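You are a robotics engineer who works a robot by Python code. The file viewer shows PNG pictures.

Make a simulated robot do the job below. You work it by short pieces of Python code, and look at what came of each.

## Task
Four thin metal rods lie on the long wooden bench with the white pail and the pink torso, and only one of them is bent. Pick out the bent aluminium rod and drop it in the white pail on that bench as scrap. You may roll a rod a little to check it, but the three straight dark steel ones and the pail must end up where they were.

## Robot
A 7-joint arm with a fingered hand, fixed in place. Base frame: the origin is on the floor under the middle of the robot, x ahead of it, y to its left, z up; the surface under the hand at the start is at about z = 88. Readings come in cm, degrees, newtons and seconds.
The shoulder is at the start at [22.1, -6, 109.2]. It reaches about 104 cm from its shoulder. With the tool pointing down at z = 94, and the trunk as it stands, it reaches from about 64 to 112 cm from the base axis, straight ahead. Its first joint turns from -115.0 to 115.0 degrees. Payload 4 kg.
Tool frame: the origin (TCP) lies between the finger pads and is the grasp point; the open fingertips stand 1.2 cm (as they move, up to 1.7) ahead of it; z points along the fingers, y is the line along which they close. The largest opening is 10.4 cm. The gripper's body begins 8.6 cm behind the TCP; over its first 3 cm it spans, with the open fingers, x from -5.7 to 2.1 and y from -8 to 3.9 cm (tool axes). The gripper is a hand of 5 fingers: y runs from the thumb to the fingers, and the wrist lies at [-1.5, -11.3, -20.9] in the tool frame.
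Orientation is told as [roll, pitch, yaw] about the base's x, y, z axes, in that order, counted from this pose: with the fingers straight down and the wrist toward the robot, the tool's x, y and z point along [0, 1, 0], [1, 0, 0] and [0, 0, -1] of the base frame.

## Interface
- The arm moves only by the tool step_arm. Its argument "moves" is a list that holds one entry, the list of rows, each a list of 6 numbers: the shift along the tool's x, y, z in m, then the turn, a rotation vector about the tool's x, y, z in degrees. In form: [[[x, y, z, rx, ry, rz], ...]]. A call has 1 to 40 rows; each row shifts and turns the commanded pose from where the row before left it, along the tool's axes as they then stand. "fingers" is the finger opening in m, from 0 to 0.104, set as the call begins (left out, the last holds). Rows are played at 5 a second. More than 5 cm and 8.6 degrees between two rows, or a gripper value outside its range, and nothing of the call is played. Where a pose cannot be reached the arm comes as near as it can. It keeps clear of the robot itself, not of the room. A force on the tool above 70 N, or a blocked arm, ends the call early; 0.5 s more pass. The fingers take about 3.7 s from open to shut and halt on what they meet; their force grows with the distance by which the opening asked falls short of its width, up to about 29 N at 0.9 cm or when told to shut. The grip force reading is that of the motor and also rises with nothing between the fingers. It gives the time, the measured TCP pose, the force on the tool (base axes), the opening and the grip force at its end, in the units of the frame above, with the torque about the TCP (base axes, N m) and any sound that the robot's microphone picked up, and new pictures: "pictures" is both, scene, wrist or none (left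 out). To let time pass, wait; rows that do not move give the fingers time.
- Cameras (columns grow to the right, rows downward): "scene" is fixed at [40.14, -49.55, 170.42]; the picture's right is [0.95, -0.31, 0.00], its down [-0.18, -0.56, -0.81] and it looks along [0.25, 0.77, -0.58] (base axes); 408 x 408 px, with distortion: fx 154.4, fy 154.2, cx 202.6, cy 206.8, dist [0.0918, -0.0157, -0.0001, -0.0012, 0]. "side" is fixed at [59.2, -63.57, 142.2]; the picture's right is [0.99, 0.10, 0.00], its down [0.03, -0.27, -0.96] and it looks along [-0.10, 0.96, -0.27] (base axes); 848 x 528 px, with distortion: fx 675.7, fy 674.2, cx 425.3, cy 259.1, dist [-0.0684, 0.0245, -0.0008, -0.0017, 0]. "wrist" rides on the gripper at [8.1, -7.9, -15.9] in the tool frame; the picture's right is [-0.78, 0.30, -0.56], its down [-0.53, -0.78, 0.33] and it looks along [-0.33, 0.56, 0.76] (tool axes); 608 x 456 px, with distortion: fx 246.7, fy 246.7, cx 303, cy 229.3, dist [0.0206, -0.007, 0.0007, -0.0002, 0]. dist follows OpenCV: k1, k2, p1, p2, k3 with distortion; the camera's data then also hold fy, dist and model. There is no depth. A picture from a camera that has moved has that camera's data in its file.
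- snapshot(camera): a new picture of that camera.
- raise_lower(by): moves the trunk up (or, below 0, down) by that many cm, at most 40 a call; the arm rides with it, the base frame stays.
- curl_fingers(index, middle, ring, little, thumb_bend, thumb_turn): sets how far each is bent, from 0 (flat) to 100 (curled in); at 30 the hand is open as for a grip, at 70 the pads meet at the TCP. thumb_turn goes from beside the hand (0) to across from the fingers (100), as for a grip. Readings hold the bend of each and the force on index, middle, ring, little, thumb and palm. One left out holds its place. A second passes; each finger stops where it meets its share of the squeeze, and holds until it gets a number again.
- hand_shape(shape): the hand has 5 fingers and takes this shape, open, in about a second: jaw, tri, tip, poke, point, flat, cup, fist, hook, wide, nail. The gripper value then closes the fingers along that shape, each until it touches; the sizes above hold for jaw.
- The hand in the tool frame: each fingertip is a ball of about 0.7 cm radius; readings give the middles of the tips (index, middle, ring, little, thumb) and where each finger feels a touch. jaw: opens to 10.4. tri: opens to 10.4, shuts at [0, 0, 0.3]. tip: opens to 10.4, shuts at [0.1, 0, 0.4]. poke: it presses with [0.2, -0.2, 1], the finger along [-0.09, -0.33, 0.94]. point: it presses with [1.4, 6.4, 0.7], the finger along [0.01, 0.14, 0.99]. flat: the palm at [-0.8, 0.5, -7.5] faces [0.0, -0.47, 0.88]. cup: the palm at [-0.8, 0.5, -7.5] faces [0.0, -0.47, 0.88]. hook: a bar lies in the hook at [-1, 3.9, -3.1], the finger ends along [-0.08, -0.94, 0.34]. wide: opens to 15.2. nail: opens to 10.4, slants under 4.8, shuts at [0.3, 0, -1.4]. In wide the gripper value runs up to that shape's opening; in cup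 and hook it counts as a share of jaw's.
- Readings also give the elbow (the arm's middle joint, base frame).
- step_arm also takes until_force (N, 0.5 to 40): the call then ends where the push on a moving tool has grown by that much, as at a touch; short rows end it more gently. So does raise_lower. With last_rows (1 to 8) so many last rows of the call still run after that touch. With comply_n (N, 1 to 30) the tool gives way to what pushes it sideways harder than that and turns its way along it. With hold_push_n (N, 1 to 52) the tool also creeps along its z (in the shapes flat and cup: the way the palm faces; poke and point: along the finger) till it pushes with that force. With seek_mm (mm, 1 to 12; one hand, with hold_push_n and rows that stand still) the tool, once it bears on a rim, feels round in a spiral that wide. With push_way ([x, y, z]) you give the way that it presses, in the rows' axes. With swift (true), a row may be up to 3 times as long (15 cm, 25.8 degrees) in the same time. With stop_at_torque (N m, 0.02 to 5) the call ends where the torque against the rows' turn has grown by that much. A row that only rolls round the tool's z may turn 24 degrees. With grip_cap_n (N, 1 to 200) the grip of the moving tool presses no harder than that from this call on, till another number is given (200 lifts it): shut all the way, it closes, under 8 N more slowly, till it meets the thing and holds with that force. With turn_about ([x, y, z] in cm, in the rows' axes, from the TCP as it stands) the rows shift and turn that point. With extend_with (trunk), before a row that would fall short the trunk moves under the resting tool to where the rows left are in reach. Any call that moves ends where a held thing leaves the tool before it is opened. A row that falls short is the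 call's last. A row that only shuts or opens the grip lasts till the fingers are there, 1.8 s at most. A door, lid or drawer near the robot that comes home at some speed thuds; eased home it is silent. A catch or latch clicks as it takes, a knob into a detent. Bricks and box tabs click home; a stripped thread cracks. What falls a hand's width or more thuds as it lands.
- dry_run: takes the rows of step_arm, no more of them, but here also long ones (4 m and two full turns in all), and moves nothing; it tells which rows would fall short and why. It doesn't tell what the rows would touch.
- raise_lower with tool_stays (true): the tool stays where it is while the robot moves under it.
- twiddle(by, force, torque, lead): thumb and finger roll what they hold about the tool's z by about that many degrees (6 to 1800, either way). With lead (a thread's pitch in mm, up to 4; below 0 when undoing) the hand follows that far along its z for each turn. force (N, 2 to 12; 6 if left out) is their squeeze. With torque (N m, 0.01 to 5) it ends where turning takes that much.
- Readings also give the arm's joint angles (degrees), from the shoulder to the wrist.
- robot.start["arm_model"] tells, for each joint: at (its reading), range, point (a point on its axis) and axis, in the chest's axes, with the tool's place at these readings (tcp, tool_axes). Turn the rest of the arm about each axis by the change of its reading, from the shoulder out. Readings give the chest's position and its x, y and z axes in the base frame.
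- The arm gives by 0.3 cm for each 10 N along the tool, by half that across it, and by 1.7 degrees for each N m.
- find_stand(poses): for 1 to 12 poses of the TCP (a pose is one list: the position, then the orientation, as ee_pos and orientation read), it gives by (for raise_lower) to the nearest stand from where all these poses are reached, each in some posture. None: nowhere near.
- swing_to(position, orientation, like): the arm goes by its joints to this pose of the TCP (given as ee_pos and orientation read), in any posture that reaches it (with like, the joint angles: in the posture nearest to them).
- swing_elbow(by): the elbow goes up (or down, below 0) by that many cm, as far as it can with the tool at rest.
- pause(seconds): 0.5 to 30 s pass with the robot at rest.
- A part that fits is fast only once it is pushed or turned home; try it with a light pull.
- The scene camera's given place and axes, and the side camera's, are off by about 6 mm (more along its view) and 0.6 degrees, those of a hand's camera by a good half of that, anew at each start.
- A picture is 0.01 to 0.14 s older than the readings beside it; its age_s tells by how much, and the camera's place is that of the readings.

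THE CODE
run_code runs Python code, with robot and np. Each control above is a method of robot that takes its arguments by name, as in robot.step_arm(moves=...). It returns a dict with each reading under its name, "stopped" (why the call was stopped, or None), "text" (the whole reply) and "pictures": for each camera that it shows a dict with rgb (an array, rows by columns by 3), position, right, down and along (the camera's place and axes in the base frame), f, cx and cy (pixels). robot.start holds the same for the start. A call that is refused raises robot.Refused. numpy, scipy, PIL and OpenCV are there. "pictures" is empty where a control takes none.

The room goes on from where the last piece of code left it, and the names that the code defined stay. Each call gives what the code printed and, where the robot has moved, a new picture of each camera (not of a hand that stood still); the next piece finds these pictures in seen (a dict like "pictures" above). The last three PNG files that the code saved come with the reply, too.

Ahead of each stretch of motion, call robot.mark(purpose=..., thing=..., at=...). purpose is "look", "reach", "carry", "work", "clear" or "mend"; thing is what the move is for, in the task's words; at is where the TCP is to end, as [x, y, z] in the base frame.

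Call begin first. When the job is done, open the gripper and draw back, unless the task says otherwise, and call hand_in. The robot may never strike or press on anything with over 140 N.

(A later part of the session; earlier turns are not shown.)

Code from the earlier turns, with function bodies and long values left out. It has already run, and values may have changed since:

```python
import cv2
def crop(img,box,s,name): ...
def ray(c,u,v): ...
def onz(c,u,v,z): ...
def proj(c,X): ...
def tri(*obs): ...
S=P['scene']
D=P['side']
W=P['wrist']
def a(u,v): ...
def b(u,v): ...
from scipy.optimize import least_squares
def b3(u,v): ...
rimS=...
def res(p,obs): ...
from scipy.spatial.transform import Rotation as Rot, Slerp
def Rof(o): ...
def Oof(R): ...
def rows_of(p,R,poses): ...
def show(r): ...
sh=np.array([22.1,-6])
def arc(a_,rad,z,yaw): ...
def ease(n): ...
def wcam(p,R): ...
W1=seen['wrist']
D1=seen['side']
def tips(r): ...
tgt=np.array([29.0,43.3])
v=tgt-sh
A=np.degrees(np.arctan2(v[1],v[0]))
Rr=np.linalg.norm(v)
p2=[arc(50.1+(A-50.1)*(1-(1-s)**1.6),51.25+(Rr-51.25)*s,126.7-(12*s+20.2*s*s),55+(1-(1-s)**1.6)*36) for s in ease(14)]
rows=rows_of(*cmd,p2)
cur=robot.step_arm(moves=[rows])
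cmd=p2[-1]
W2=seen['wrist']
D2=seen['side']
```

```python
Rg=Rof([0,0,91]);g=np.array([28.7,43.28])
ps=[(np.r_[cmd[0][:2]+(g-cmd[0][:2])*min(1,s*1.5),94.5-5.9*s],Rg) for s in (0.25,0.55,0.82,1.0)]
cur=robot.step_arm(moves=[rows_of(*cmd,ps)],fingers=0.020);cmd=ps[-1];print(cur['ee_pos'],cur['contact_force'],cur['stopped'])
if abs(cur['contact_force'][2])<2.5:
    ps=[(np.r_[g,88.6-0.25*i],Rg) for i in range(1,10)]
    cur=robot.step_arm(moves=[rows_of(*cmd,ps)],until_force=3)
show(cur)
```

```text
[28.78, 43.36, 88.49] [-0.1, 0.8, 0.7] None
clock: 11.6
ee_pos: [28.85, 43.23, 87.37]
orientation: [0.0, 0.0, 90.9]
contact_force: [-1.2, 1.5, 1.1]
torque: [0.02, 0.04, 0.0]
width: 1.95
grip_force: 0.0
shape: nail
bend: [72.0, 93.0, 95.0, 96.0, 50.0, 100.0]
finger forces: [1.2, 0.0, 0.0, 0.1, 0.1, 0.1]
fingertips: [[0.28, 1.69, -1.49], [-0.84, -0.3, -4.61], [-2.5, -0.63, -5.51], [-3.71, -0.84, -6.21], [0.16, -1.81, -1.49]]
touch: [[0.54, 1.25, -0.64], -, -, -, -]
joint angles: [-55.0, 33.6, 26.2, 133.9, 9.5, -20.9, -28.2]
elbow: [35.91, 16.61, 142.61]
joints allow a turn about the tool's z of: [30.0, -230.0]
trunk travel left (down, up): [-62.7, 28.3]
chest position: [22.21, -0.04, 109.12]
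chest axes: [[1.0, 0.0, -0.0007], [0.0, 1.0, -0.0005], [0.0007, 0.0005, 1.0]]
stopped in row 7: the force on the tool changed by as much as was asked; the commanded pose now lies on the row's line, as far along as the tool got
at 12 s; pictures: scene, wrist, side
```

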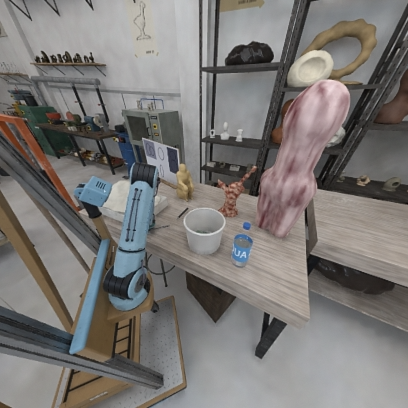

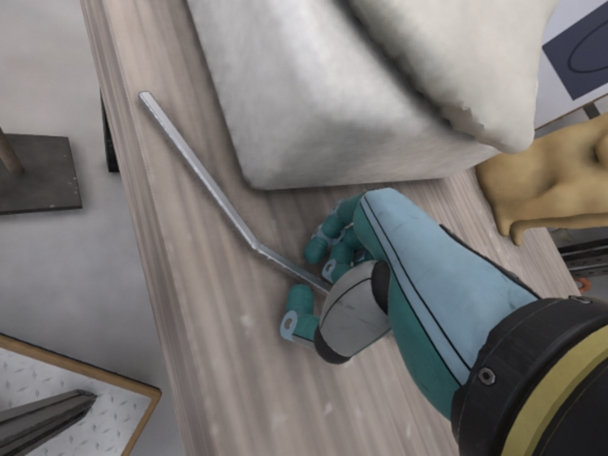

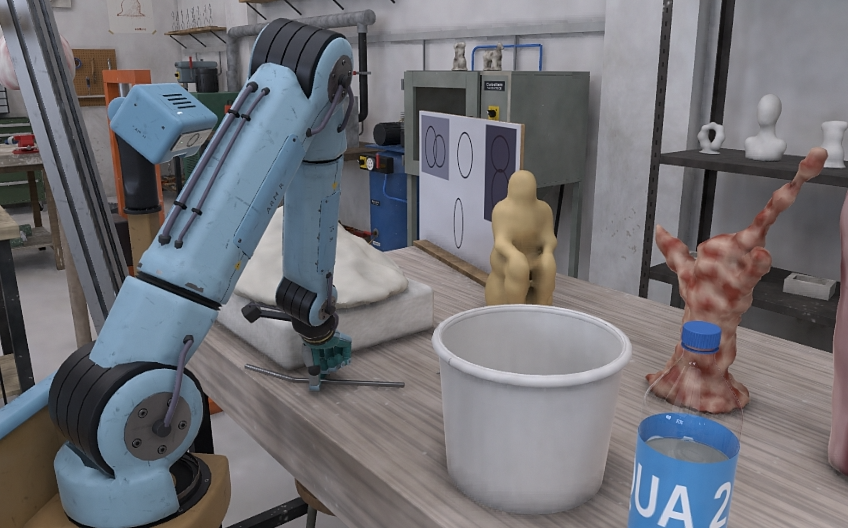

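```python
W3=seen['wrist'];r3=cur
print(tri((W2,140,155),(W3,143,94)),tri((W2,224,266),(W3,255,247)))
cur=robot.step_arm(moves=[[[0]*6]*3],fingers=0,grip_cap_n=5,hold_push_n=3,pictures='wrist');show(cur)
crop(cur['pictures']['wrist']['rgb'],(230,200,390,350),6,'a.png')
```

```text
(array([13.41, 47.74, 88.49]), [0.04, 0.04]) (array([24.45, 43.26, 87.63]), [0.06, 0.06])
clock: 14.1
ee_pos: [28.8, 43.19, 87.33]
orientation: [0.0, 0.0, 90.9]
contact_force: [1.4, 0.3, 2.1]
mean force: [1.37, 0.03, 2.59]
torque: [0.0, 0.0, -0.04]
width: 0.44
grip_force: 5.0
shape: nail
bend: [75.0, 100.0, 100.0, 100.0, 50.0, 100.0]
finger forces: [6.3, 0.1, 0.1, 0.0, 4.6, 0.0]
fingertips: [[0.35, 0.67, -1.42], [-0.92, -0.27, -5.78], [-2.52, -0.47, -6.44], [-3.7, -0.57, -6.87], [0.26, -1.23, -1.61]]
touch: [[0.36, 0.41, -0.97], -, -, -, [0.3, -0.68, -1.51]]
joint angles: [-55.1, 33.7, 26.3, 134.0, 9.6, -21.1, -28.2]
elbow: [35.91, 16.61, 142.61]
joints allow a turn about the tool's z of: [30.0, -230.0]
trunk travel left (down, up): [-62.7, 28.3]
chest position: [22.21, -0.04, 109.12]
chest axes: [[1.0, 0.0, -0.0007], [0.0, 1.0, -0.0005], [0.0007, 0.0005, 1.0]]
at 14 s; pictures: scene, wrist, side, a.png
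```

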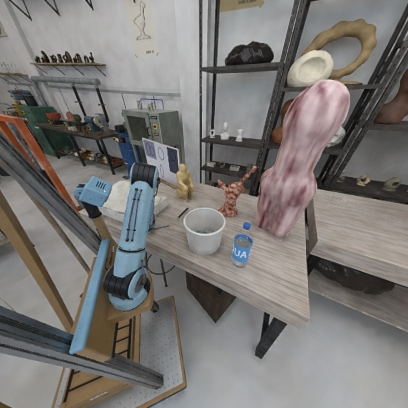

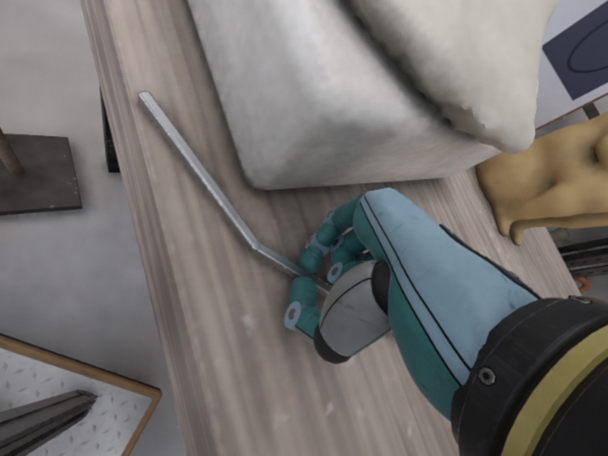

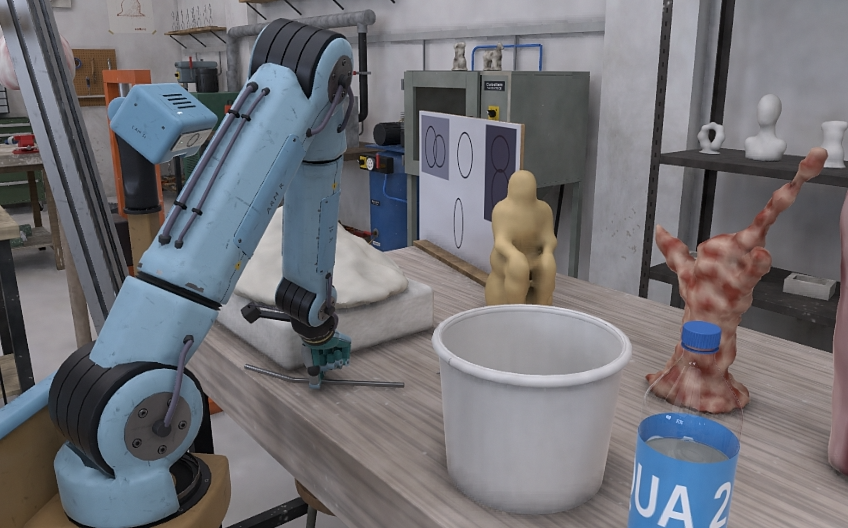

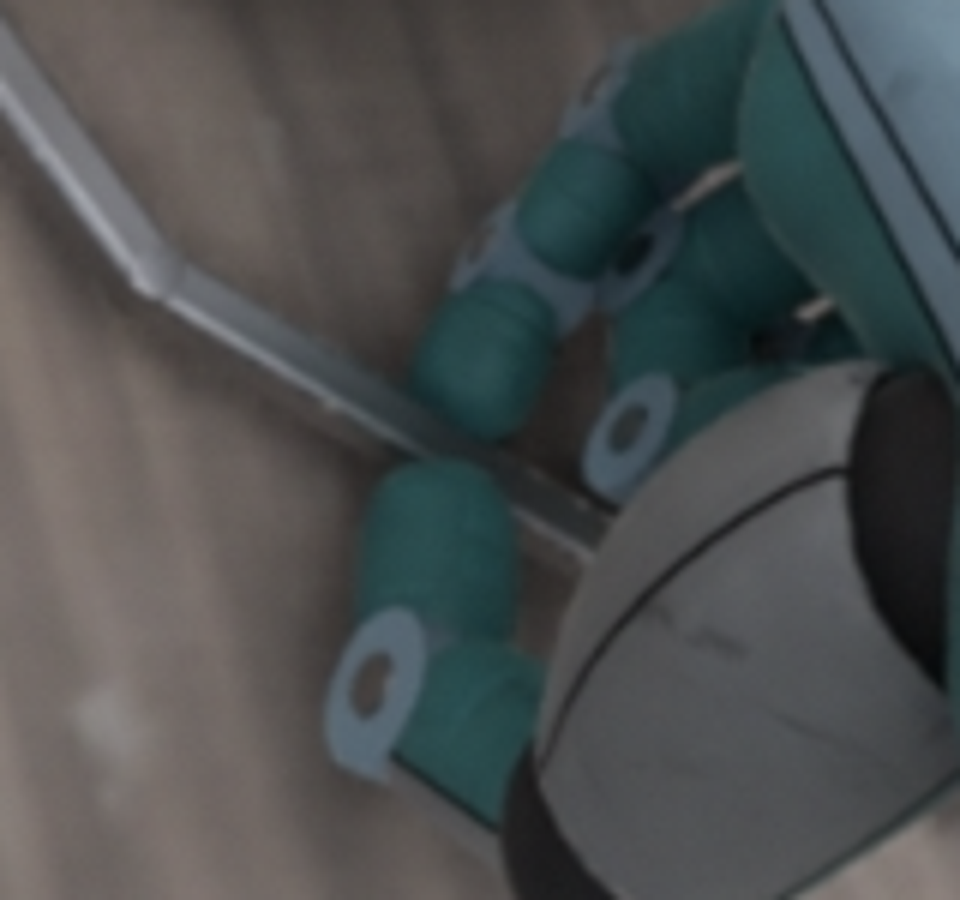

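```python
robot.mark(purpose="carry",thing="bent aluminium rod",at=[64,19.5,111])
r4=cur
cur=robot.step_arm(moves=[[[0,0,-0.008,0,0,0]]*5],pictures='wrist');show(cur)
crop(cur['pictures']['wrist']['rgb'],(230,200,390,350),6,'a.png')
```

```text
clock: 15.6
ee_pos: [28.82, 43.42, 91.09]
orientation: [0.0, 0.1, 90.9]
contact_force: [-1.0, -0.6, -1.1]
torque: [0.02, -0.01, 0.03]
width: 0.36
grip_force: 5.6
shape: nail
bend: [75.0, 100.0, 100.0, 100.0, 50.0, 100.0]
finger forces: [3.9, 0.1, 0.0, 0.0, 3.8, 0.0]
fingertips: [[0.35, 0.67, -1.42], [-0.92, -0.27, -5.78], [-2.52, -0.47, -6.44], [-3.7, -0.57, -6.87], [0.17, -1.19, -1.54]]
touch: [[0.26, 0.13, -1.29], -, -, -, [0.15, -0.51, -1.44]]
joint angles: [-54.2, 27.8, 27.3, 133.8, 10.4, -15.2, -27.2]
elbow: [33.65, 13.66, 144.97]
joints allow a turn about the tool's z of: [20.0, -230.0]
trunk travel left (down, up): [-62.7, 28.3]
chest position: [22.21, -0.04, 109.12]
chest axes: [[1.0, 0.0, -0.0007], [0.0, 1.0, -0.0005], [0.0007, 0.0005, 1.0]]
at 16 s; pictures: scene, wrist, side, a.png
```

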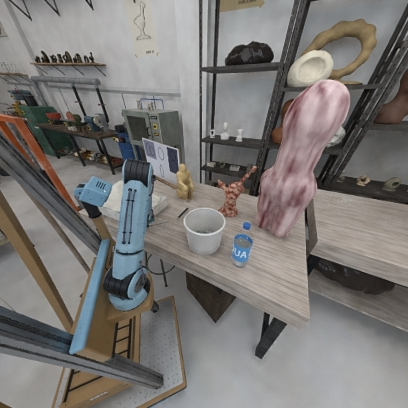

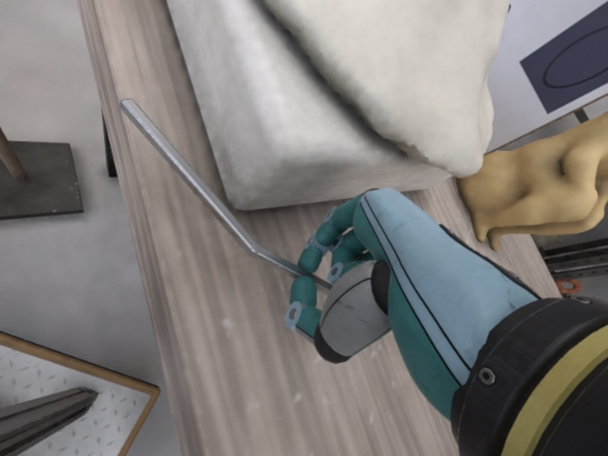

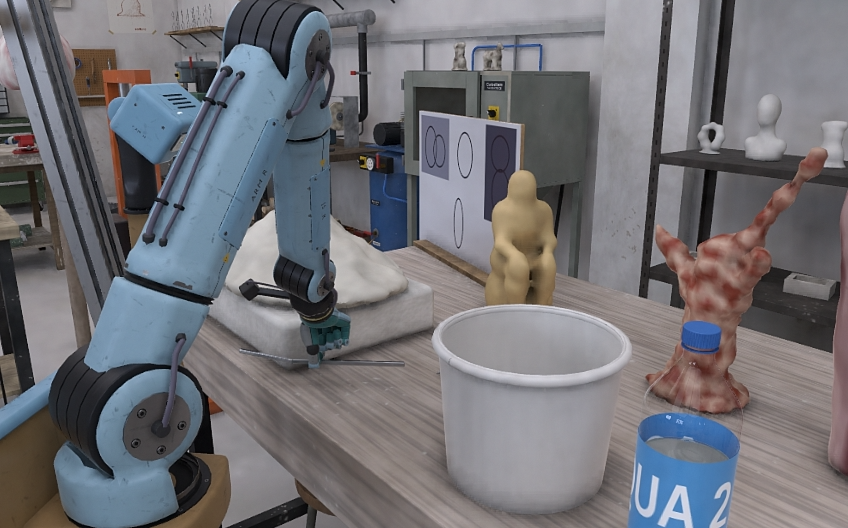

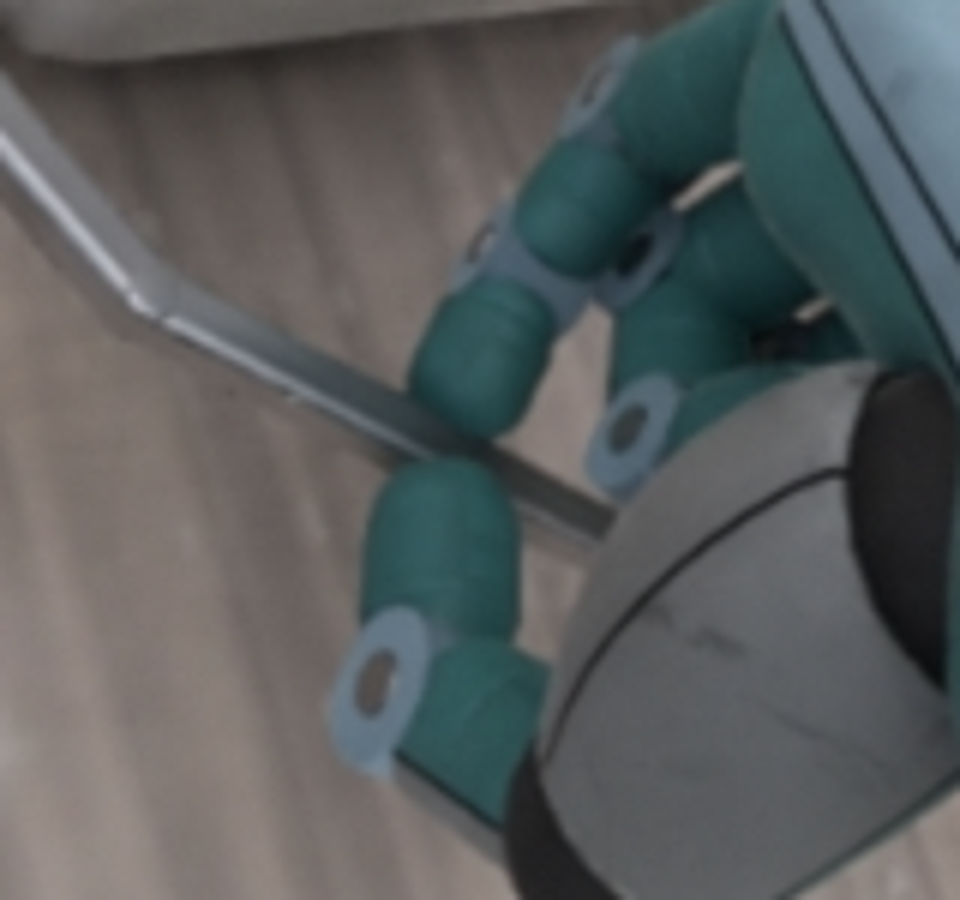

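```python
W5=seen['wrist'];D5=seen['side'];r5=cur
def w1(u,v): return (W1,(u+.5)/3-.5,160+(v+.5)/3-.5)
def w0(u,v): return (W,(u+.5)/2-.5,(v+.5)/2-.5)
rimW=[w1(*p) for p in [(637,880),(617,780),(622,660),(660,560),(730,462),(800,410),(860,394),(965,413),(1085,590),(1095,690),(1080,790),(1045,880)]]+[w0(*p) for p in [(0,317),(70,352),(130,410),(163,480),(160,545),(120,640),(60,698),(0,738)]]
r=least_squares(res,[63,17,108,13],args=(rimW,));print(r.x,np.round(r.fun,1))
r=least_squares(res,[63,17,108,13],args=(rimW+rimS,));print(r.x,np.round(r.fun,1))
for z in (89,91,92): print('sponge',z,[onz(*w1(*p),z).round(1) for p in [(715,552),(852,597),(838,705),(678,672)]],[onz(*w0(*p),z).round(1) for p in [(50,505),(85,570)]])
fl=[w1(*p) for p in [(780,468),(840,495),(872,560),(878,640),(850,730),(790,800),(730,830),(670,828)]]+[w0(*p) for p in [(0,450),(60,460),(110,490)]]
r=least_squares(res,[63,17,89,10],args=(fl,));print('floor',r.x,np.round(r.fun,1))
crop(D5['rgb'],(230,280,420,400),6,'b.png')
# arm model
AM=robot.start['arm_model']
def fk(q,chest=np.array([22.21,-0.04,109.12])):
    T=np.eye(4);pts=[]
    for i in range(7):
        p=np.array(AM['point'][i]);ax=np.array(AM['axis'][i]);ax/=np.linalg.norm(ax)
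        pts.append(T[:3,:3]@p+T[:3,3]+chest)
        Rj=Rot.from_rotvec(ax*np.radians(q[i]-AM['at'][i])).as_matrix();M=np.eye(4);M[:3,:3]=Rj;M[:3,3]=p-Rj@p;T=T@M
    return T[:3,:3]@np.array(AM['tcp'])+T[:3,3]+chest,T[:3,:3]@np.array(AM['tool_axes']).T,np.array(pts)
print(fk(cur['joint angles'])[0],Oof(fk(cur['joint angles'])[1]))
def ik(p,R,q0):
    def f(q):
        a_,B,_=fk(q);return np.r_[a_-p,Rot.from_matrix(B@R.T).as_rotvec(degrees=True)*.5,0.01*(q-q0)]
    lo,hi=np.array(AM['range']).T
    s=least_squares(f,np.clip(q0,lo+.1,hi-.1),bounds=(lo,hi));return s.x,np.linalg.norm(s.fun[:6])
```

```text
[ 64.41163124  20.22646672 107.2303216   13.26309957] [-0.3 -0.1  0.1  0.  -0.   0.  -0.1  0.1  0.3  0.2 -0.1 -0.4 -0.1 -0.1
 -0.2 -0.1 -0.1  0.4  0.3  0. ]
[ 64.1104264   20.20498898 107.49393368  13.21936938] [-0.5 -0.3 -0.  -0.1 -0.1  0.1  0.   0.2  0.4  0.3 -0.1 -0.5  0.1  0.2
  0.1  0.1  0.1  0.5  0.3 -0.   0.2  0.3  0.  -0.2 -0.2 -0.4 -0.4 -0.3
 -0.2  0.   0.2  0.1]
sponge 89 [array([62.7, 25.8, 89. ]), array([72.4, 20.1, 89. ]), array([69.9, 14. , 89. ]), array([59.4, 19.6, 89. ])] [array([71.7, 19.7, 89. ]), array([68.4, 14.7, 89. ])]
sponge 91 [array([61.9, 26. , 91. ]), array([71.3, 20.5, 91. ]), array([68.9, 14.6, 91. ]), array([58.8, 20.1, 91. ])] [array([71.4, 19. , 91. ]), array([68.3, 14.2, 91. ])]
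sponge 92 [array([61.6, 26.1, 92. ]), array([70.8, 20.8, 92. ]), array([68.4, 15. , 92. ]), array([58.5, 20.3, 92. ])] [array([71.3, 18.7, 92. ]), array([68.3, 14. , 92. ])]
floor [64.29219652 20.51156294 88.51018536 10.70438294] [-0.2  0.3 -0.  -0.1 -0.  -0.   0.1  0.  -0.1  0.1 -0.1]
[28.70144364 43.30366659 91.22188544] [-1.07300896e-01  5.36917980e-02  9.09708064e+01]
at 16 s; pictures: b.png
```

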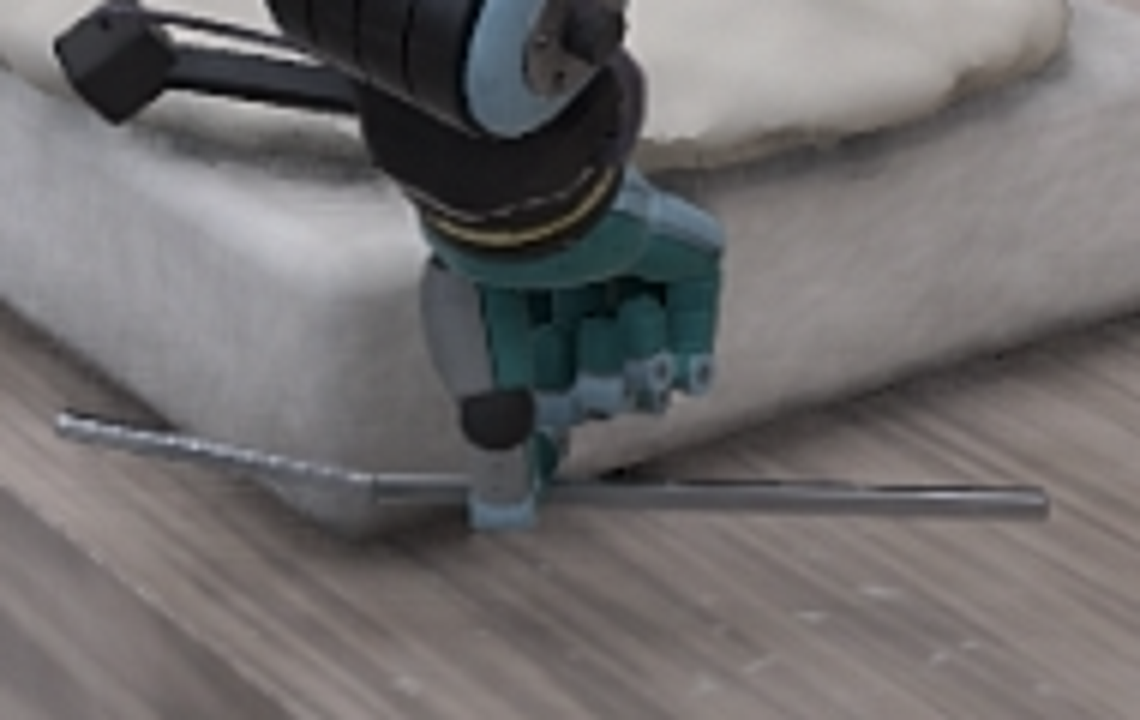

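```python
A0,B0,C0=np.array([13.41,47.8,88.45]),np.array([24.28,43.05,88.45]),np.array([43.93,43.36,88.45])
off=[np.array(o[1:])-proj(D,X)[0] for o,X in [(b(125,280),A0),(b(368,349),B0),(b(922,373),C0)]];print(off)
def d6(u,v,o): return (D,230+(u+.5)/6-.5-o[0],280+(v+.5)/6-.5-o[1])
A5=tri((W5,126,103),d6(58,423,off[0]));B5=tri((W5,255,250),d6(372,486,off[1]));print(A5,B5)
p5=np.array(r5['ee_pos']);R5=Rof(r5['orientation'])
pin=np.array([0.25,-0.2,-1.35])
At=R5.T@(A5[0]-p5);Bt=R5.T@(B5[0]-p5)
o,d=ray(*d6(1048,502,off[2]));n=np.cross(ray(W5,255,250)[1],ray(W5,331,287)[1]);C5=o+d*((W5['position']-o)@n)/(d@n)
Ct=R5.T@(C5-p5);print(At,Bt,Ct)
hand=[(pin,1.0),((0,-3.8,-1.8),1.1),((0,-4.8,-6),1.4),((0,-5,-10),1.8),((.5,3,-2.5),1.1),((1,4,-5),1.2),((1,2.5,-8.5),1.5),((-1,2.5,-3.5),1.2),((-3,2.5,-4),1.2),((-4.8,3,-5.5),1.1),((-4.3,0.5,-5),1.1),((-4.8,2,-9),1.3),((-1.7,-2,-11),4),((-1.5,-6.5,-14.5),4.5),((-1.5,-11.3,-20.9),6),((8.1,-7.9,-15.9),3)]
HP=np.array([h[0] for h in hand],float);HR=np.array([h[1] for h in hand])
rod=np.array([At+(Bt-At)*t for t in np.linspace(0,1,7)]+[Bt+(Ct-Bt)*t for t in np.linspace(0,1,11)[1:]])
pc=np.array([64.3,20.3])
def dpail(X):
    rr=np.linalg.norm(X[:,:2]-pc,axis=1);Q=np.stack([rr,X[:,2]],1);a_=np.array([10.9,88.3]);b_=np.array([12.4,107.4])
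    t=np.clip((Q-a_)@(b_-a_)/((b_-a_)@(b_-a_)),0,1)
    return np.minimum(np.linalg.norm(Q-a_-t[:,None]*(b_-a_),axis=1)-.25,np.linalg.norm(Q-[12.6,107.5],axis=1)-.7)
def dbot(X):
    z=np.clip(X[:,2],88,114);return np.linalg.norm(X-np.c_[np.full(len(X),79.5),np.full(len(X),-.8),z],axis=1)-5.3
def clr(p,R):
    H=p+HP@R.T;Q=p+rod@R.T
    return np.round([(dpail(H)-HR).min(),dpail(Q).min()-.4,(dbot(H)-HR).min()],1)
def droppose(az,tilt,spin,low_e,low_z):
    # az: direction (deg) of lower end; spin: turn about the rod
    R=Rof([0,0,az+90])@Rot.from_rotvec([0,np.radians(tilt),0]).as_matrix()@Rot.from_rotvec([np.radians(spin),0,0]).as_matrix()
    e=np.array([np.cos(np.radians(az)),np.sin(np.radians(az))])
    return np.r_[pc+e*low_e,low_z]-R@Ct,R
q0=np.array([-15,10,10,110,0,30,0.])
for az in (-60,-75,-90,-105):
  for tilt in (55,):
    for spin in (-20,0,20):
        p,R=droppose(az,tilt,spin,8,93);q,e=ik(p,R,q0)
        print(az,tilt,spin,p.round(1),Oof(R).round(0),clr(p,R),q.round(0),round(e,2),(p+R@At).round(1),(p+R@HP[-2]).round(0))
```

```text
[array([ 2.38090563, -4.40584397]), array([ 1.90060659, -4.73355785]), array([ 3.30812107, -4.47836602])]
(array([13.25, 46.35, 92.22]), [0.03, 0.03]) (array([24.39, 42.5 , 92.38]), [0.02, 0.02])
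[15.52205673  3.17222441 -1.1355383 ] [ 4.44390421 -0.85255326 -1.28851398] [-14.98243225   1.3342891   -0.63465789]
-60 55 -20 [ 62.7  21.  104.7] [ 57. -11.  13.] [-1.8  2.6 11.2] [ -18.   20.   -8.  144.  127.   63. -105.] 0.09 [ 61.3  28.5 118.6] [ 54.   0. 112.]
-60 55 0 [ 62.6  20.6 104.9] [55.  0. 30.] [-0.8  2.6  6.5] [  2.  22.  11. 131.  93.  53. -82.] 0.07 [ 61.3  29.1 118.3] [ 62.  -1. 116.]
-60 55 20 [ 62.7  20.2 105.2] [57. 11. 47.] [-0.5  2.6 -0.8] [ 20.  31.  35. 117.  55.  51. -51.] 0.04 [ 61.1  29.6 117.9] [ 70.   1. 117.]
-75 55 -20 [ 62.9  21.4 104.7] [ 57. -11.  -2.] [-1.8  2.6 12.7] [  9.  20.  30. 147. -24. -53.  57.] 1.56 [ 63.6  29.  118.6] [ 49.   4. 112.]
-75 55 0 [ 62.7  21.  104.9] [55.  0. 15.] [-0.8  2.6 10.6] [-14.  17.  -3. 139. 115.  51. -88.] 0.09 [ 63.7  29.6 118.3] [ 56.   1. 116.]
-75 55 20 [ 62.7  20.6 105.2] [57. 11. 32.] [-0.5  2.6  4.1] [  9.  23.  20. 126.  77.  48. -60.] 0.06 [ 63.6  30.1 117.9] [ 65.   0. 117.]
-90 55 -20 [ 63.3  21.8 104.7] [ 57. -11. -17.] [-1.8  2.6 14.7] [-12.  17.  20. 147.   6. -53.  51.] 3.12 [ 65.9  28.9 118.6] [ 45.   8. 112.]
-90 55 0 [ 63.   21.4 104.9] [55.  0.  0.] [-0.8  2.6 12.3] [ 14.  16.  35. 146. -31. -40.  70.] 0.05 [ 66.1  29.4 118.3] [ 52.   3. 116.]
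-90 55 20 [ 62.8  21.  105.2] [57. 11. 17.] [-0.5  2.6  9.2] [ -5.  17.   6. 134.  98.  45. -67.] 0.08 [ 66.2  29.9 117.9] [ 59.   1. 117.]
-105 55 -20 [ 63.7  22.  104.7] [ 57. -11. -32.] [-1.8  2.6 16.2] [-31.  18.  14. 147.  37. -60.  45.] 2.01 [ 68.   28.2 118.6] [ 43.  13. 112.]
-105 55 0 [ 63.3  21.7 104.9] [ 55.   0. -15.] [-0.8  2.6 14.2] [ -5.  13.  24. 147.  -2. -40.  62.] 1.07 [ 68.4  28.6 118.3] [ 48.   7. 116.]
-105 55 20 [ 63.1  21.4 105.2] [57. 11.  2.] [-0.5  2.6 11.7] [-22.  13.  -7. 141. 122.  40. -74.] 0.11 [ 68.6  29.1 117.9] [ 55.   3. 117.]
at 16 s; pictures: none, as the robot has not moved
```

```python
best=[]
for az in (-75,-85,-95):
  for tilt in (44,48,52,56):
    for spin in (0,10,20):
      for le in (5,6,7,8):
        for lz in np.arange(91,101,.5):
            p,R=droppose(az,tilt,spin,le,lz);c=clr(p,R)
            if c[0]>=2 and c[1]>=2 and c[2]>=7:
                best.append((lz,p[2],az,tilt,spin,le));break
best.sort()
for lz,_,az,tilt,spin,le in best[:22]:
    p,R=droppose(az,tilt,spin,le,lz);q,e=ik(p,R,np.array([-10,15,5,130,90,45,-70.]))
    print(lz,az,tilt,spin,le,p.round(1),Oof(R).round(0),clr(p,R),q.round(0),round(e,2),(p+R@At).round(1),(p+R@Ct).round(1))
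```

```text
93.0 -95 44 20 6 [ 63.3  25.3 103.3] [46. 14.  9.] [ 2.7  2.2 12.3] [-16.  16.   6. 132. 103.  27. -62.] 0.01 [ 67.6  36.1 114.1] [63.8 14.3 93. ]
93.0 -95 44 20 7 [ 63.2  24.3 103.3] [46. 14.  9.] [ 2.1  2.8 12.1] [-15.  15.   6. 133. 102.  28. -62.] 0.01 [ 67.5  35.1 114.1] [63.7 13.3 93. ]
93.0 -85 44 20 6 [ 62.4  25.  103.3] [46. 14. 19.] [ 2.7  2.2 10.1] [-15.  18.   5. 129.  89.  33. -58.] 0.01 [ 64.8  36.5 114.1] [64.8 14.3 93. ]
93.0 -85 44 20 7 [ 62.5  24.  103.3] [46. 14. 19.] [2.1 2.8 9.6] [-14.  17.   5. 130.  88.  34. -58.] 0.01 [ 64.9  35.5 114.1] [64.9 13.3 93. ]
93.0 -75 44 20 6 [ 61.6  24.6 103.3] [46. 14. 29.] [2.7 2.2 7.8] [-14.  20.   4. 126.  78.  40. -56.] 0.01 [ 62.   36.3 114.1] [65.9 14.5 93. ]
93.0 -75 44 20 7 [ 61.9  23.7 103.3] [46. 14. 29.] [2.1 2.8 7.2] [-14.  19.   3. 126.  78.  41. -56.] 0.01 [ 62.2  35.3 114.1] [66.1 13.5 93. ]
93.0 -95 48 20 5 [ 63.3  25.5 104. ] [50. 13. 10.] [ 2.3  3.2 12. ] [-15.  16.   6. 133. 107.  31. -66.] 0.01 [ 67.5  35.6 115.6] [63.9 15.3 93. ]
93.0 -85 48 20 5 [ 62.4  25.3 104. ] [50. 13. 20.] [2.3 3.2 9.6] [-13.  18.   6. 130.  93.  37. -61.] 0.0 [ 64.8  35.9 115.6] [64.7 15.3 93. ]
93.0 -75 48 20 5 [ 61.6  24.9 104. ] [50. 13. 30.] [2.3 3.2 7.2] [-13.  20.   4. 126.  81.  44. -59.] 0.01 [ 62.1  35.8 115.6] [65.6 15.5 93. ]
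93.5 -95 44 10 6 [ 63.3  25.5 103.6] [44.  7.  2.] [ 2.2  2.5 14.8] [-27.  13.  -1. 137. 134.  25. -87.] 0.05 [ 67.6  35.9 114.8] [63.8 14.3 93.5]
93.5 -85 44 10 6 [ 62.4  25.2 103.6] [44.  7. 12.] [ 2.2  2.5 13.8] [-18.  15.   4. 135. 115.  29. -79.] 0.02 [ 64.8  36.2 114.8] [64.8 14.3 93.5]
93.5 -75 44 10 6 [ 61.6  24.8 103.6] [44.  7. 22.] [ 2.2  2.5 11.3] [-14.  16.   6. 132.  98.  35. -73.] 0.01 [ 62.   36.1 114.8] [65.9 14.5 93.5]
93.5 -95 44 20 5 [ 63.3  26.3 103.8] [46. 14.  9.] [ 3.7  2.  12.8] [-17.  16.   7. 131. 102.  26. -60.] 0.01 [ 67.7  37.1 114.6] [63.9 15.3 93.5]
93.5 -95 44 20 8 [ 63.1  23.3 103.8] [46. 14.  9.] [ 2.1  2.6 11.9] [-14.  14.   5. 133. 100.  29. -60.] 0.01 [ 67.4  34.1 114.6] [63.6 12.3 93.5]
93.5 -85 44 20 5 [ 62.3  26.  103.8] [46. 14. 19.] [ 3.7  2.  10.7] [-15.  17.   6. 129.  89.  33. -56.] 0.01 [ 64.7  37.5 114.6] [64.7 15.3 93.5]
93.5 -85 44 20 8 [ 62.6  23.  103.8] [46. 14. 19.] [2.1 2.6 9.3] [-13.  17.   4. 130.  86.  35. -57.] 0.01 [ 65.   34.5 114.6] [65.  12.3 93.5]
93.5 -75 44 20 5 [ 61.4  25.6 103.8] [46. 14. 29.] [3.7 2.  8.6] [-15.  19.   4. 126.  78.  40. -55.] 0.01 [ 61.7  37.3 114.6] [65.6 15.5 93.5]
93.5 -95 48 20 6 [ 63.2  24.5 104.5] [50. 13. 10.] [ 2.2  4.2 11.8] [-14.  15.   6. 133. 105.  32. -64.] 0.01 [ 67.5  34.6 116.1] [63.8 14.3 93.5]
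93.5 -85 48 20 6 [ 62.5  24.3 104.5] [50. 13. 20.] [2.2 4.2 9.3] [-12.  17.   5. 130.  91.  38. -60.] 0.01 [ 64.9  34.9 116.1] [64.8 14.3 93.5]
94.0 -95 44 10 5 [ 63.4  26.5 104.1] [44.  7.  2.] [ 3.   2.3 15.5] [-28.  13.  -1. 136. 134.  24. -86.] 0.05 [ 67.7  36.9 115.3] [63.9 15.3 94. ]
94.0 -95 44 10 7 [ 63.2  24.5 104.1] [44.  7.  2.] [ 2.2  3.5 14.1] [-24.  12.  -0. 138. 131.  25. -85.] 0.05 [ 67.5  34.9 115.3] [63.7 13.3 94. ]
94.0 -85 44 10 5 [ 62.4  26.2 104.1] [44.  7. 12.] [ 3.   2.3 14.4] [-19.  14.   5. 134. 115.  28. -78.] 0.02 [ 64.7  37.2 115.3] [64.7 15.3 94. ]
at 16 s; pictures: none, as the robot has not moved
```

```python
pD,RD=droppose(-90,48,20,6,93.5)
pU=pD+np.array([0,5.0,18.5])
start=(np.array([28.8,43.3,91.15]),Rg)
Bz=np.array([start[0],start[0]+[0,-0.5,22],[41,39,127],pU])
def bez(t): return (1-t)**3*Bz[0]+3*(1-t)**2*t*Bz[1]+3*(1-t)*t*t*Bz[2]+t**3*Bz[3]
sl=Slerp([0,1],Rot.from_matrix([Rg,RD]))
def sm(x): x=np.clip(x,0,1);return x*x*(3-2*x)
N=26
ts=np.linspace(0,1,N+1)[1:];ts=0.4*ts+0.6*sm(ts)
def rs(t): x=np.clip((t-.2)/.8,0,1);return 0.5*x**1.5+0.5*sm(x)
pc1=[(bez(t),sl(rs(t)).as_matrix()) for t in ts]
pc2=[(pU+(pD-pU)*s,RD) for s in ease(10)]
q=np.array(cur['joint angles'])
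for (p,R),row in zip(pc1+pc2,rows_of(*start,pc1+pc2)):
    q,e=ik(p,R,q);print(p.round(1),clr(p,R),(p+R@At).round(0),(p+R@Ct).round(0),q.round(0),round(e,1),round(np.linalg.norm(row[:3])*100,1),round(np.linalg.norm(row[3:]),1))
print(robot.dry_run(moves=[rows_of(*start,pc1+pc2)])['text'])
```

```text
[28.8 43.3 92.3] [17.2 20.  47.7] [13. 46. 93.] [44. 45. 93.] [-53.  26.  28. 134.  10. -13. -27.] 0.0 1.2 0.0
[28.9 43.2 93.8] [17.5 19.9 47.6] [13. 46. 95.] [44. 45. 94.] [-52.  24.  29. 133.  10. -11. -26.] 0.0 1.5 0.0
[29.  43.2 95.5] [17.9 19.6 47.5] [13. 46. 97.] [44. 45. 96.] [-51.  22.  30. 133.  10.  -8. -26.] 0.0 1.7 0.0
[29.2 43.  97.5] [18.5 19.2 47.4] [14. 46. 99.] [44. 45. 98.] [-49.  19.  31. 132.  10.  -5. -25.] 0.0 2.0 0.0
[29.5 42.9 99.6] [19.2 18.8 47.3] [ 14.  46. 101.] [ 44.  45. 100.] [-46.  17.  34. 132.  10.  -2. -25.] 0.0 2.1 0.0
[ 29.9  42.7 101.8] [20.  17.9 47.1] [ 14.  46. 103.] [ 45.  44. 102.] [-42.  14.  38. 131.  11.   2. -25.] 0.0 2.3 0.0
[ 30.5  42.5 104.1] [20.6 16.9 46.9] [ 15.  45. 105.] [ 45.  44. 105.] [-36.  12.  43. 129.  12.   6. -27.] 0.0 2.4 0.2
[ 31.2  42.2 106.4] [20.8 15.7 46.5] [ 16.  45. 108.] [ 46.  43. 107.] [-29.   9.  48. 128.  17.  10. -31.] 0.0 2.4 1.5
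[ 32.1  41.9 108.7] [21.  14.4 45.8] [ 17.  46. 111.] [ 47.  43. 109.] [-22.   7.  52. 127.  24.  13. -36.] 0.0 2.5 2.8
[ 33.2  41.4 110.9] [20.8 13.  45. ] [ 18.  46. 113.] [ 48.  41. 110.] [-18.   3.  53. 126.  33.  17. -41.] 0.0 2.5 3.9
[ 34.5  41.  113. ] [20.  11.5 44. ] [ 20.  47. 116.] [ 49.  40. 112.] [-16.   0.  51. 125.  40.  22. -44.] 0.0 2.5 5.0
[ 36.   40.4 115. ] [19.2 10.  42.8] [ 22.  47. 119.] [ 51.  38. 113.] [-14.  -2.  49. 124.  45.  25. -44.] 0.0 2.5 5.9
[ 37.6  39.8 116.8] [18.4  8.6 41.4] [ 25.  48. 122.] [ 52.  36. 114.] [-13.  -4.  46. 124.  49.  28. -43.] 0.0 2.5 6.6
[ 39.4  39.1 118.4] [17.6  7.5 39.9] [ 28.  48. 125.] [ 53.  34. 114.] [-11.  -6.  43. 123.  52.  31. -40.] 0.0 2.5 7.1
[ 41.4  38.3 119.8] [16.9  6.6 38.4] [ 31.  48. 127.] [ 54.  32. 115.] [-10.  -7.  41. 123.  54.  33. -37.] 0.0 2.5 7.3
[ 43.5  37.5 121. ] [16.2  6.2 36.8] [ 35.  48. 129.] [ 55.  30. 115.] [ -8.  -7.  39. 122.  56.  35. -33.] 0.0 2.5 7.4
[ 45.6  36.6 122. ] [15.7  6.2 35.1] [ 39.  48. 131.] [ 56.  28. 115.] [ -6.  -7.  37. 122.  57.  36. -30.] 0.0 2.5 7.3
[ 47.9  35.7 122.7] [15.3  6.5 33.5] [ 43.  47. 133.] [ 57.  27. 115.] [ -4.  -7.  36. 121.  58.  36. -26.] 0.0 2.5 6.9
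[ 50.1  34.8 123.2] [15.1  7.  31.8] [ 47.  46. 134.] [ 58.  25. 114.] [ -3.  -6.  35. 121.  58.  37. -22.] 0.0 2.5 6.5
[ 52.4  33.9 123.5] [15.   7.7 30.1] [ 50.  45. 134.] [ 59.  24. 114.] [ -1.  -5.  33. 120.  59.  37. -19.] 0.0 2.4 5.9
[ 54.5  33.  123.7] [14.9  8.5 27.9] [ 54.  44. 135.] [ 60.  23. 114.] [ -0.  -4.  32. 119.  59.  37. -16.] 0.0 2.4 5.2
[ 56.6  32.1 123.7] [15.   9.3 25.8] [ 57.  43. 135.] [ 61.  22. 113.] [  1.  -3.  31. 118.  59.  37. -13.] 0.0 2.2 4.4
[ 58.5  31.3 123.6] [15.1 10.2 24. ] [ 60.  42. 135.] [ 62.  21. 113.] [  2.  -1.  31. 117.  59.  37. -11.] 0.0 2.1 3.7
[ 60.2  30.6 123.4] [15.2 11.  22.4] [ 63.  41. 135.] [ 63.  20. 113.] [  3.   0.  30. 117.  58.  37. -10.] 0.0 1.9 2.9
[ 61.7  29.9 123.2] [15.1 11.5 21. ] [ 65.  40. 135.] [ 64.  20. 112.] [  3.   1.  29. 116.  58.  37.  -9.] 0.0 1.6 2.3
[ 62.8  29.4 123. ] [14.9 11.3 19.9] [ 66.  40. 135.] [ 64.  19. 112.] [  4.   3.  29. 115.  58.  37.  -8.] 0.0 1.3 1.6
[ 62.8  29.1 121.9] [14.  10.7 19.2] [ 66.  40. 133.] [ 64.  19. 111.] [  4.   3.  29. 117.  60.  36. -11.] 0.0 1.2 0.0
[ 62.8  28.7 120.2] [12.8  9.9 18.3] [ 66.  39. 132.] [ 64.  19. 109.] [  4.   4.  29. 118.  62.  35. -15.] 0.0 1.7 0.0
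[ 62.8  28.1 118.3] [11.3  9.2 17.3] [ 66.  39. 130.] [ 64.  18. 107.] [  5.   5.  29. 121.  66.  33. -20.] 0.0 2.0 0.0
[ 62.8  27.5 116.1] [ 9.5  8.7 16.1] [ 66.  38. 128.] [ 64.  17. 105.] [  5.   7.  29. 123.  70.  32. -26.] 0.0 2.3 0.0
[ 62.8  26.9 113.8] [ 8.   7.9 15. ] [ 66.  37. 125.] [ 64.  17. 103.] [  6.   8.  29. 125.  75.  31. -32.] 0.0 2.4 0.0
[ 62.8  26.3 111.5] [ 6.8  7.1 13.7] [ 66.  37. 123.] [ 64.  16. 100.] [  7.  10.  30. 127.  80.  30. -39.] 0.0 2.4 0.0
[ 62.8  25.7 109.3] [ 6.2  6.3 12.6] [ 66.  36. 121.] [64. 16. 98.] [  7.  13.  30. 129.  85.  29. -47.] 0.0 2.3 0.0
[ 62.8  25.2 107.4] [ 5.1  5.6 11.6] [ 66.  36. 119.] [64. 15. 96.] [  8.  15.  30. 130.  89.  28. -53.] 0.0 2.0 0.0
[ 62.8  24.7 105.7] [ 3.4  4.9 11. ] [ 66.  35. 117.] [64. 15. 95.] [  8.  17.  29. 131.  93.  28. -59.] 0.0 1.7 0.0
[ 62.8  24.4 104.5] [ 2.2  4.2 10.6] [ 66.  35. 116.] [64. 14. 94.] [  8.  18.  29. 132.  96.  28. -63.] 0.0 1.2 0.0
every row is in reach
fingertips at the last pose, as now bent (base frame): [[63.9, 23.9, 105.6], [64.4, 19.8, 107.6], [64.5, 18.2, 106.9], [64.6, 17.0, 106.3], [62.2, 23.2, 106.0]]
at 16 s; pictures: scene, wrist, side
```

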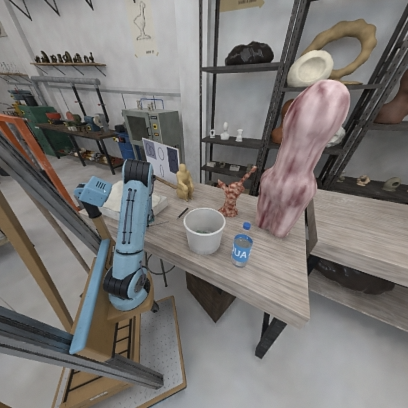

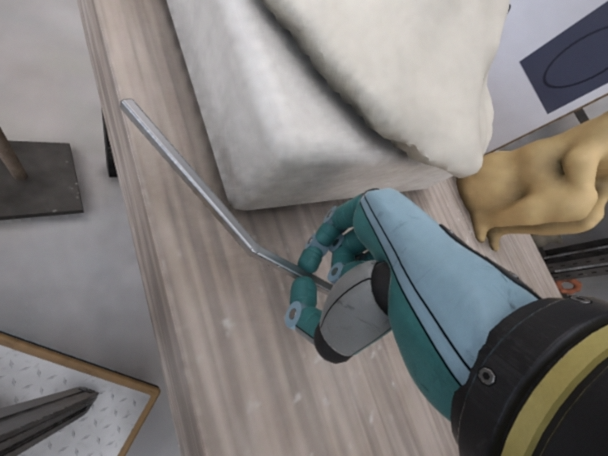

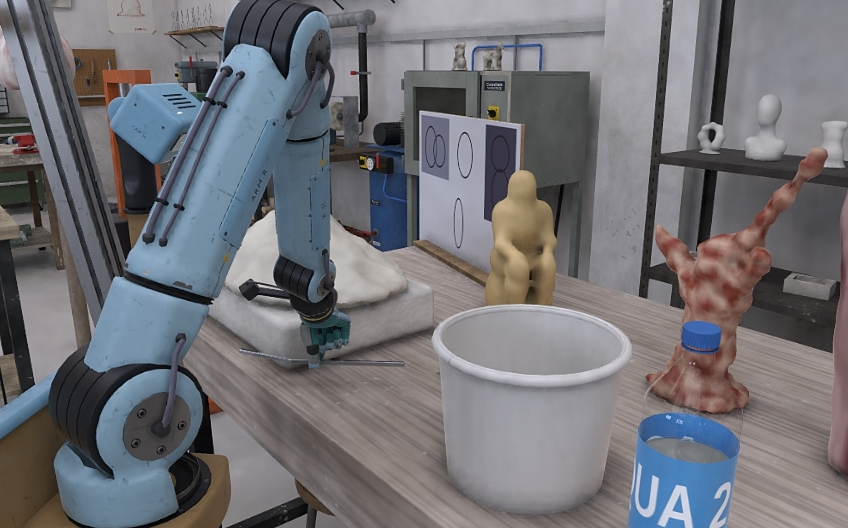

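```python
robot.mark(purpose="carry",thing="bent aluminium rod",at=[float(x) for x in pD.round(1)])
cur=robot.step_arm(moves=[rows_of(*start,pc1)]);show(cur);cmd=pc1[-1];print(cmd[0],Oof(cmd[1]))
```

```text
clock: 21.3
ee_pos: [62.44, 29.65, 123.04]
orientation: [49.7, 13.2, 15.3]
contact_force: [-0.2, -0.3, -0.6]
torque: [-0.01, -0.01, 0.0]
width: 0.36
grip_force: 4.8
shape: nail
bend: [75.0, 100.0, 100.0, 100.0, 50.0, 100.0]
finger forces: [4.6, 0.0, 0.0, 0.1, 4.4, 0.0]
fingertips: [[0.35, 0.67, -1.42], [-0.92, -0.27, -5.78], [-2.52, -0.47, -6.44], [-3.7, -0.57, -6.87], [0.25, -1.15, -1.46]]
touch: [[0.41, 0.2, -1.15], -, -, -, [0.2, -0.58, -1.27]]
joint angles: [11.5, 2.3, 37.3, 115.4, 57.4, 36.2, -7.5]
elbow: [27.45, -4.6, 151.42]
joints allow a turn about the tool's z of: [160.0, -240.0]
trunk travel left (down, up): [-62.7, 28.3]
chest position: [22.23, -0.1, 109.12]
chest axes: [[1.0, 0.0, -0.0008], [0.0, 1.0, 0.0], [0.0008, 0.0, 1.0]]
[ 62.8291126   29.42926624 123.04041892] [49.76533826 13.22973763 15.13534394]
at 21 s; pictures: scene, wrist, side
```

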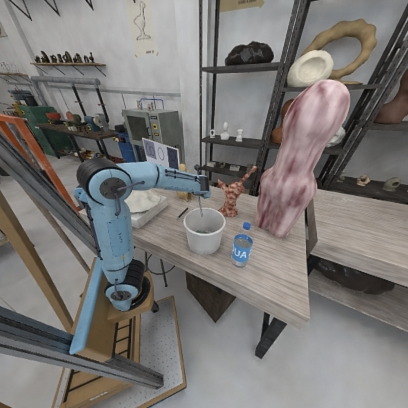

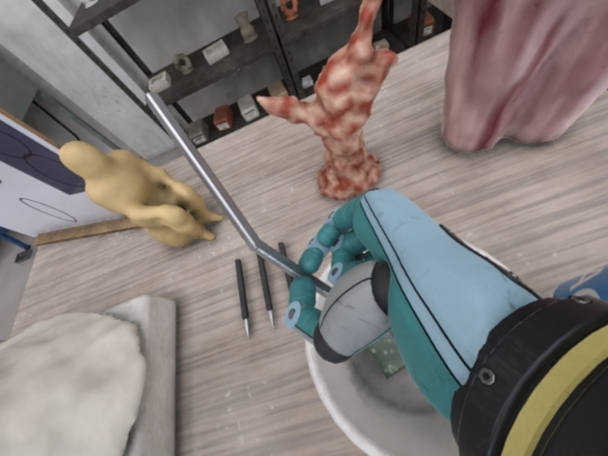

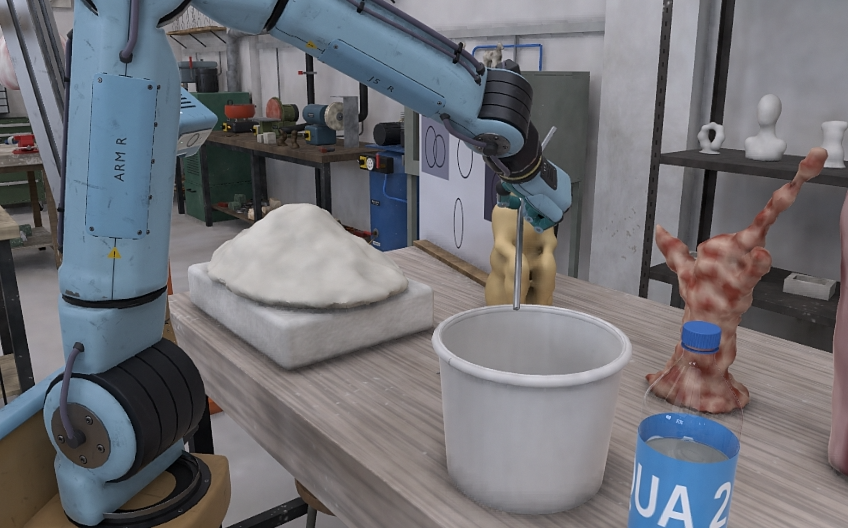

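```python
W6=seen['wrist'];D6=seen['side'];S6=seen['scene'];r6=cur
p6=np.array(cur['ee_pos']);R6=Rof(cur['orientation'])
print(proj(D,[p6+R6@Ct,p6+R6@At])+[3,-4.5],proj(S,[p6+R6@Ct]))
A6=tri((W6,150,94),(D,554-3,128+4.5));print(A6,R6.T@(A6[0]-p6))
pinw=p6+R6@np.array([.3,-.2,-1.2])
o,d=ray(D,516.5-3,308+4.5);m=(pinw-o)@d;h=np.sqrt(15.4**2-np.linalg.norm(pinw-o-m*d)**2);C6=o+(m-h)*d;print(C6,R6.T@(C6-p6))
At=R6.T@(A6[0]-p6);Ct=R6.T@(C6-p6);Bt=np.array([.3,-.2,-1.2])+(np.array([.3,-.2,-1.2])-Ct)*4.2/15.4
rod=np.array([At+(Bt-At)*t for t in np.linspace(0,1,7)]+[Bt+(Ct-Bt)*t for t in np.linspace(0,1,11)[1:]])
for dp in ([0,0,0],[.7,.3,0],[1,.5,0],[1,1,0]):
    p=pD+dp;print(dp,clr(p,RD),(p+RD@At).round(1),(p+RD@Ct).round(1))
crop(D6['rgb'],(420,50,660,400),3,'b.png')
im=W6['rgb'].copy()
for u,v in proj(W6,[[*(pc+13.2*np.array([np.cos(t),np.sin(t)])),107.5] for t in np.linspace(0,6.28,40)]): cv2.circle(im,(int(u),int(v)),1,(255,0,0),-1)
crop(im,(200,200,608,456),3,'a.png')
```

```text
[[530.03661193 308.80799853]
 [542.20220883 120.54952544]] [[204.66667662 214.55571609]]
(array([ 67.64,  40.61, 133.45]), [0.04, 0.04]) [15.0568757   5.32168329 -0.70702276]
[ 62.1899376   19.17930248 112.18115587] [-15.07570564  -0.4451354   -0.37079278]
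[0, 0, 0] [ 2.2  3.7 10.6] [ 68.1  35.4 115. ] [62.5 14.  93.7]
[0.7, 0.3, 0] [ 2.5  3.5 10. ] [ 68.8  35.7 115. ] [63.2 14.3 93.7]
[1, 0.5, 0] [2.6 3.3 9.8] [ 69.1  35.9 115. ] [63.5 14.5 93.7]
[1, 1, 0] [ 2.9  3.  10. ] [ 69.1  36.4 115. ] [63.5 15.  93.7]
at 21 s; pictures: b.png, a.png
```

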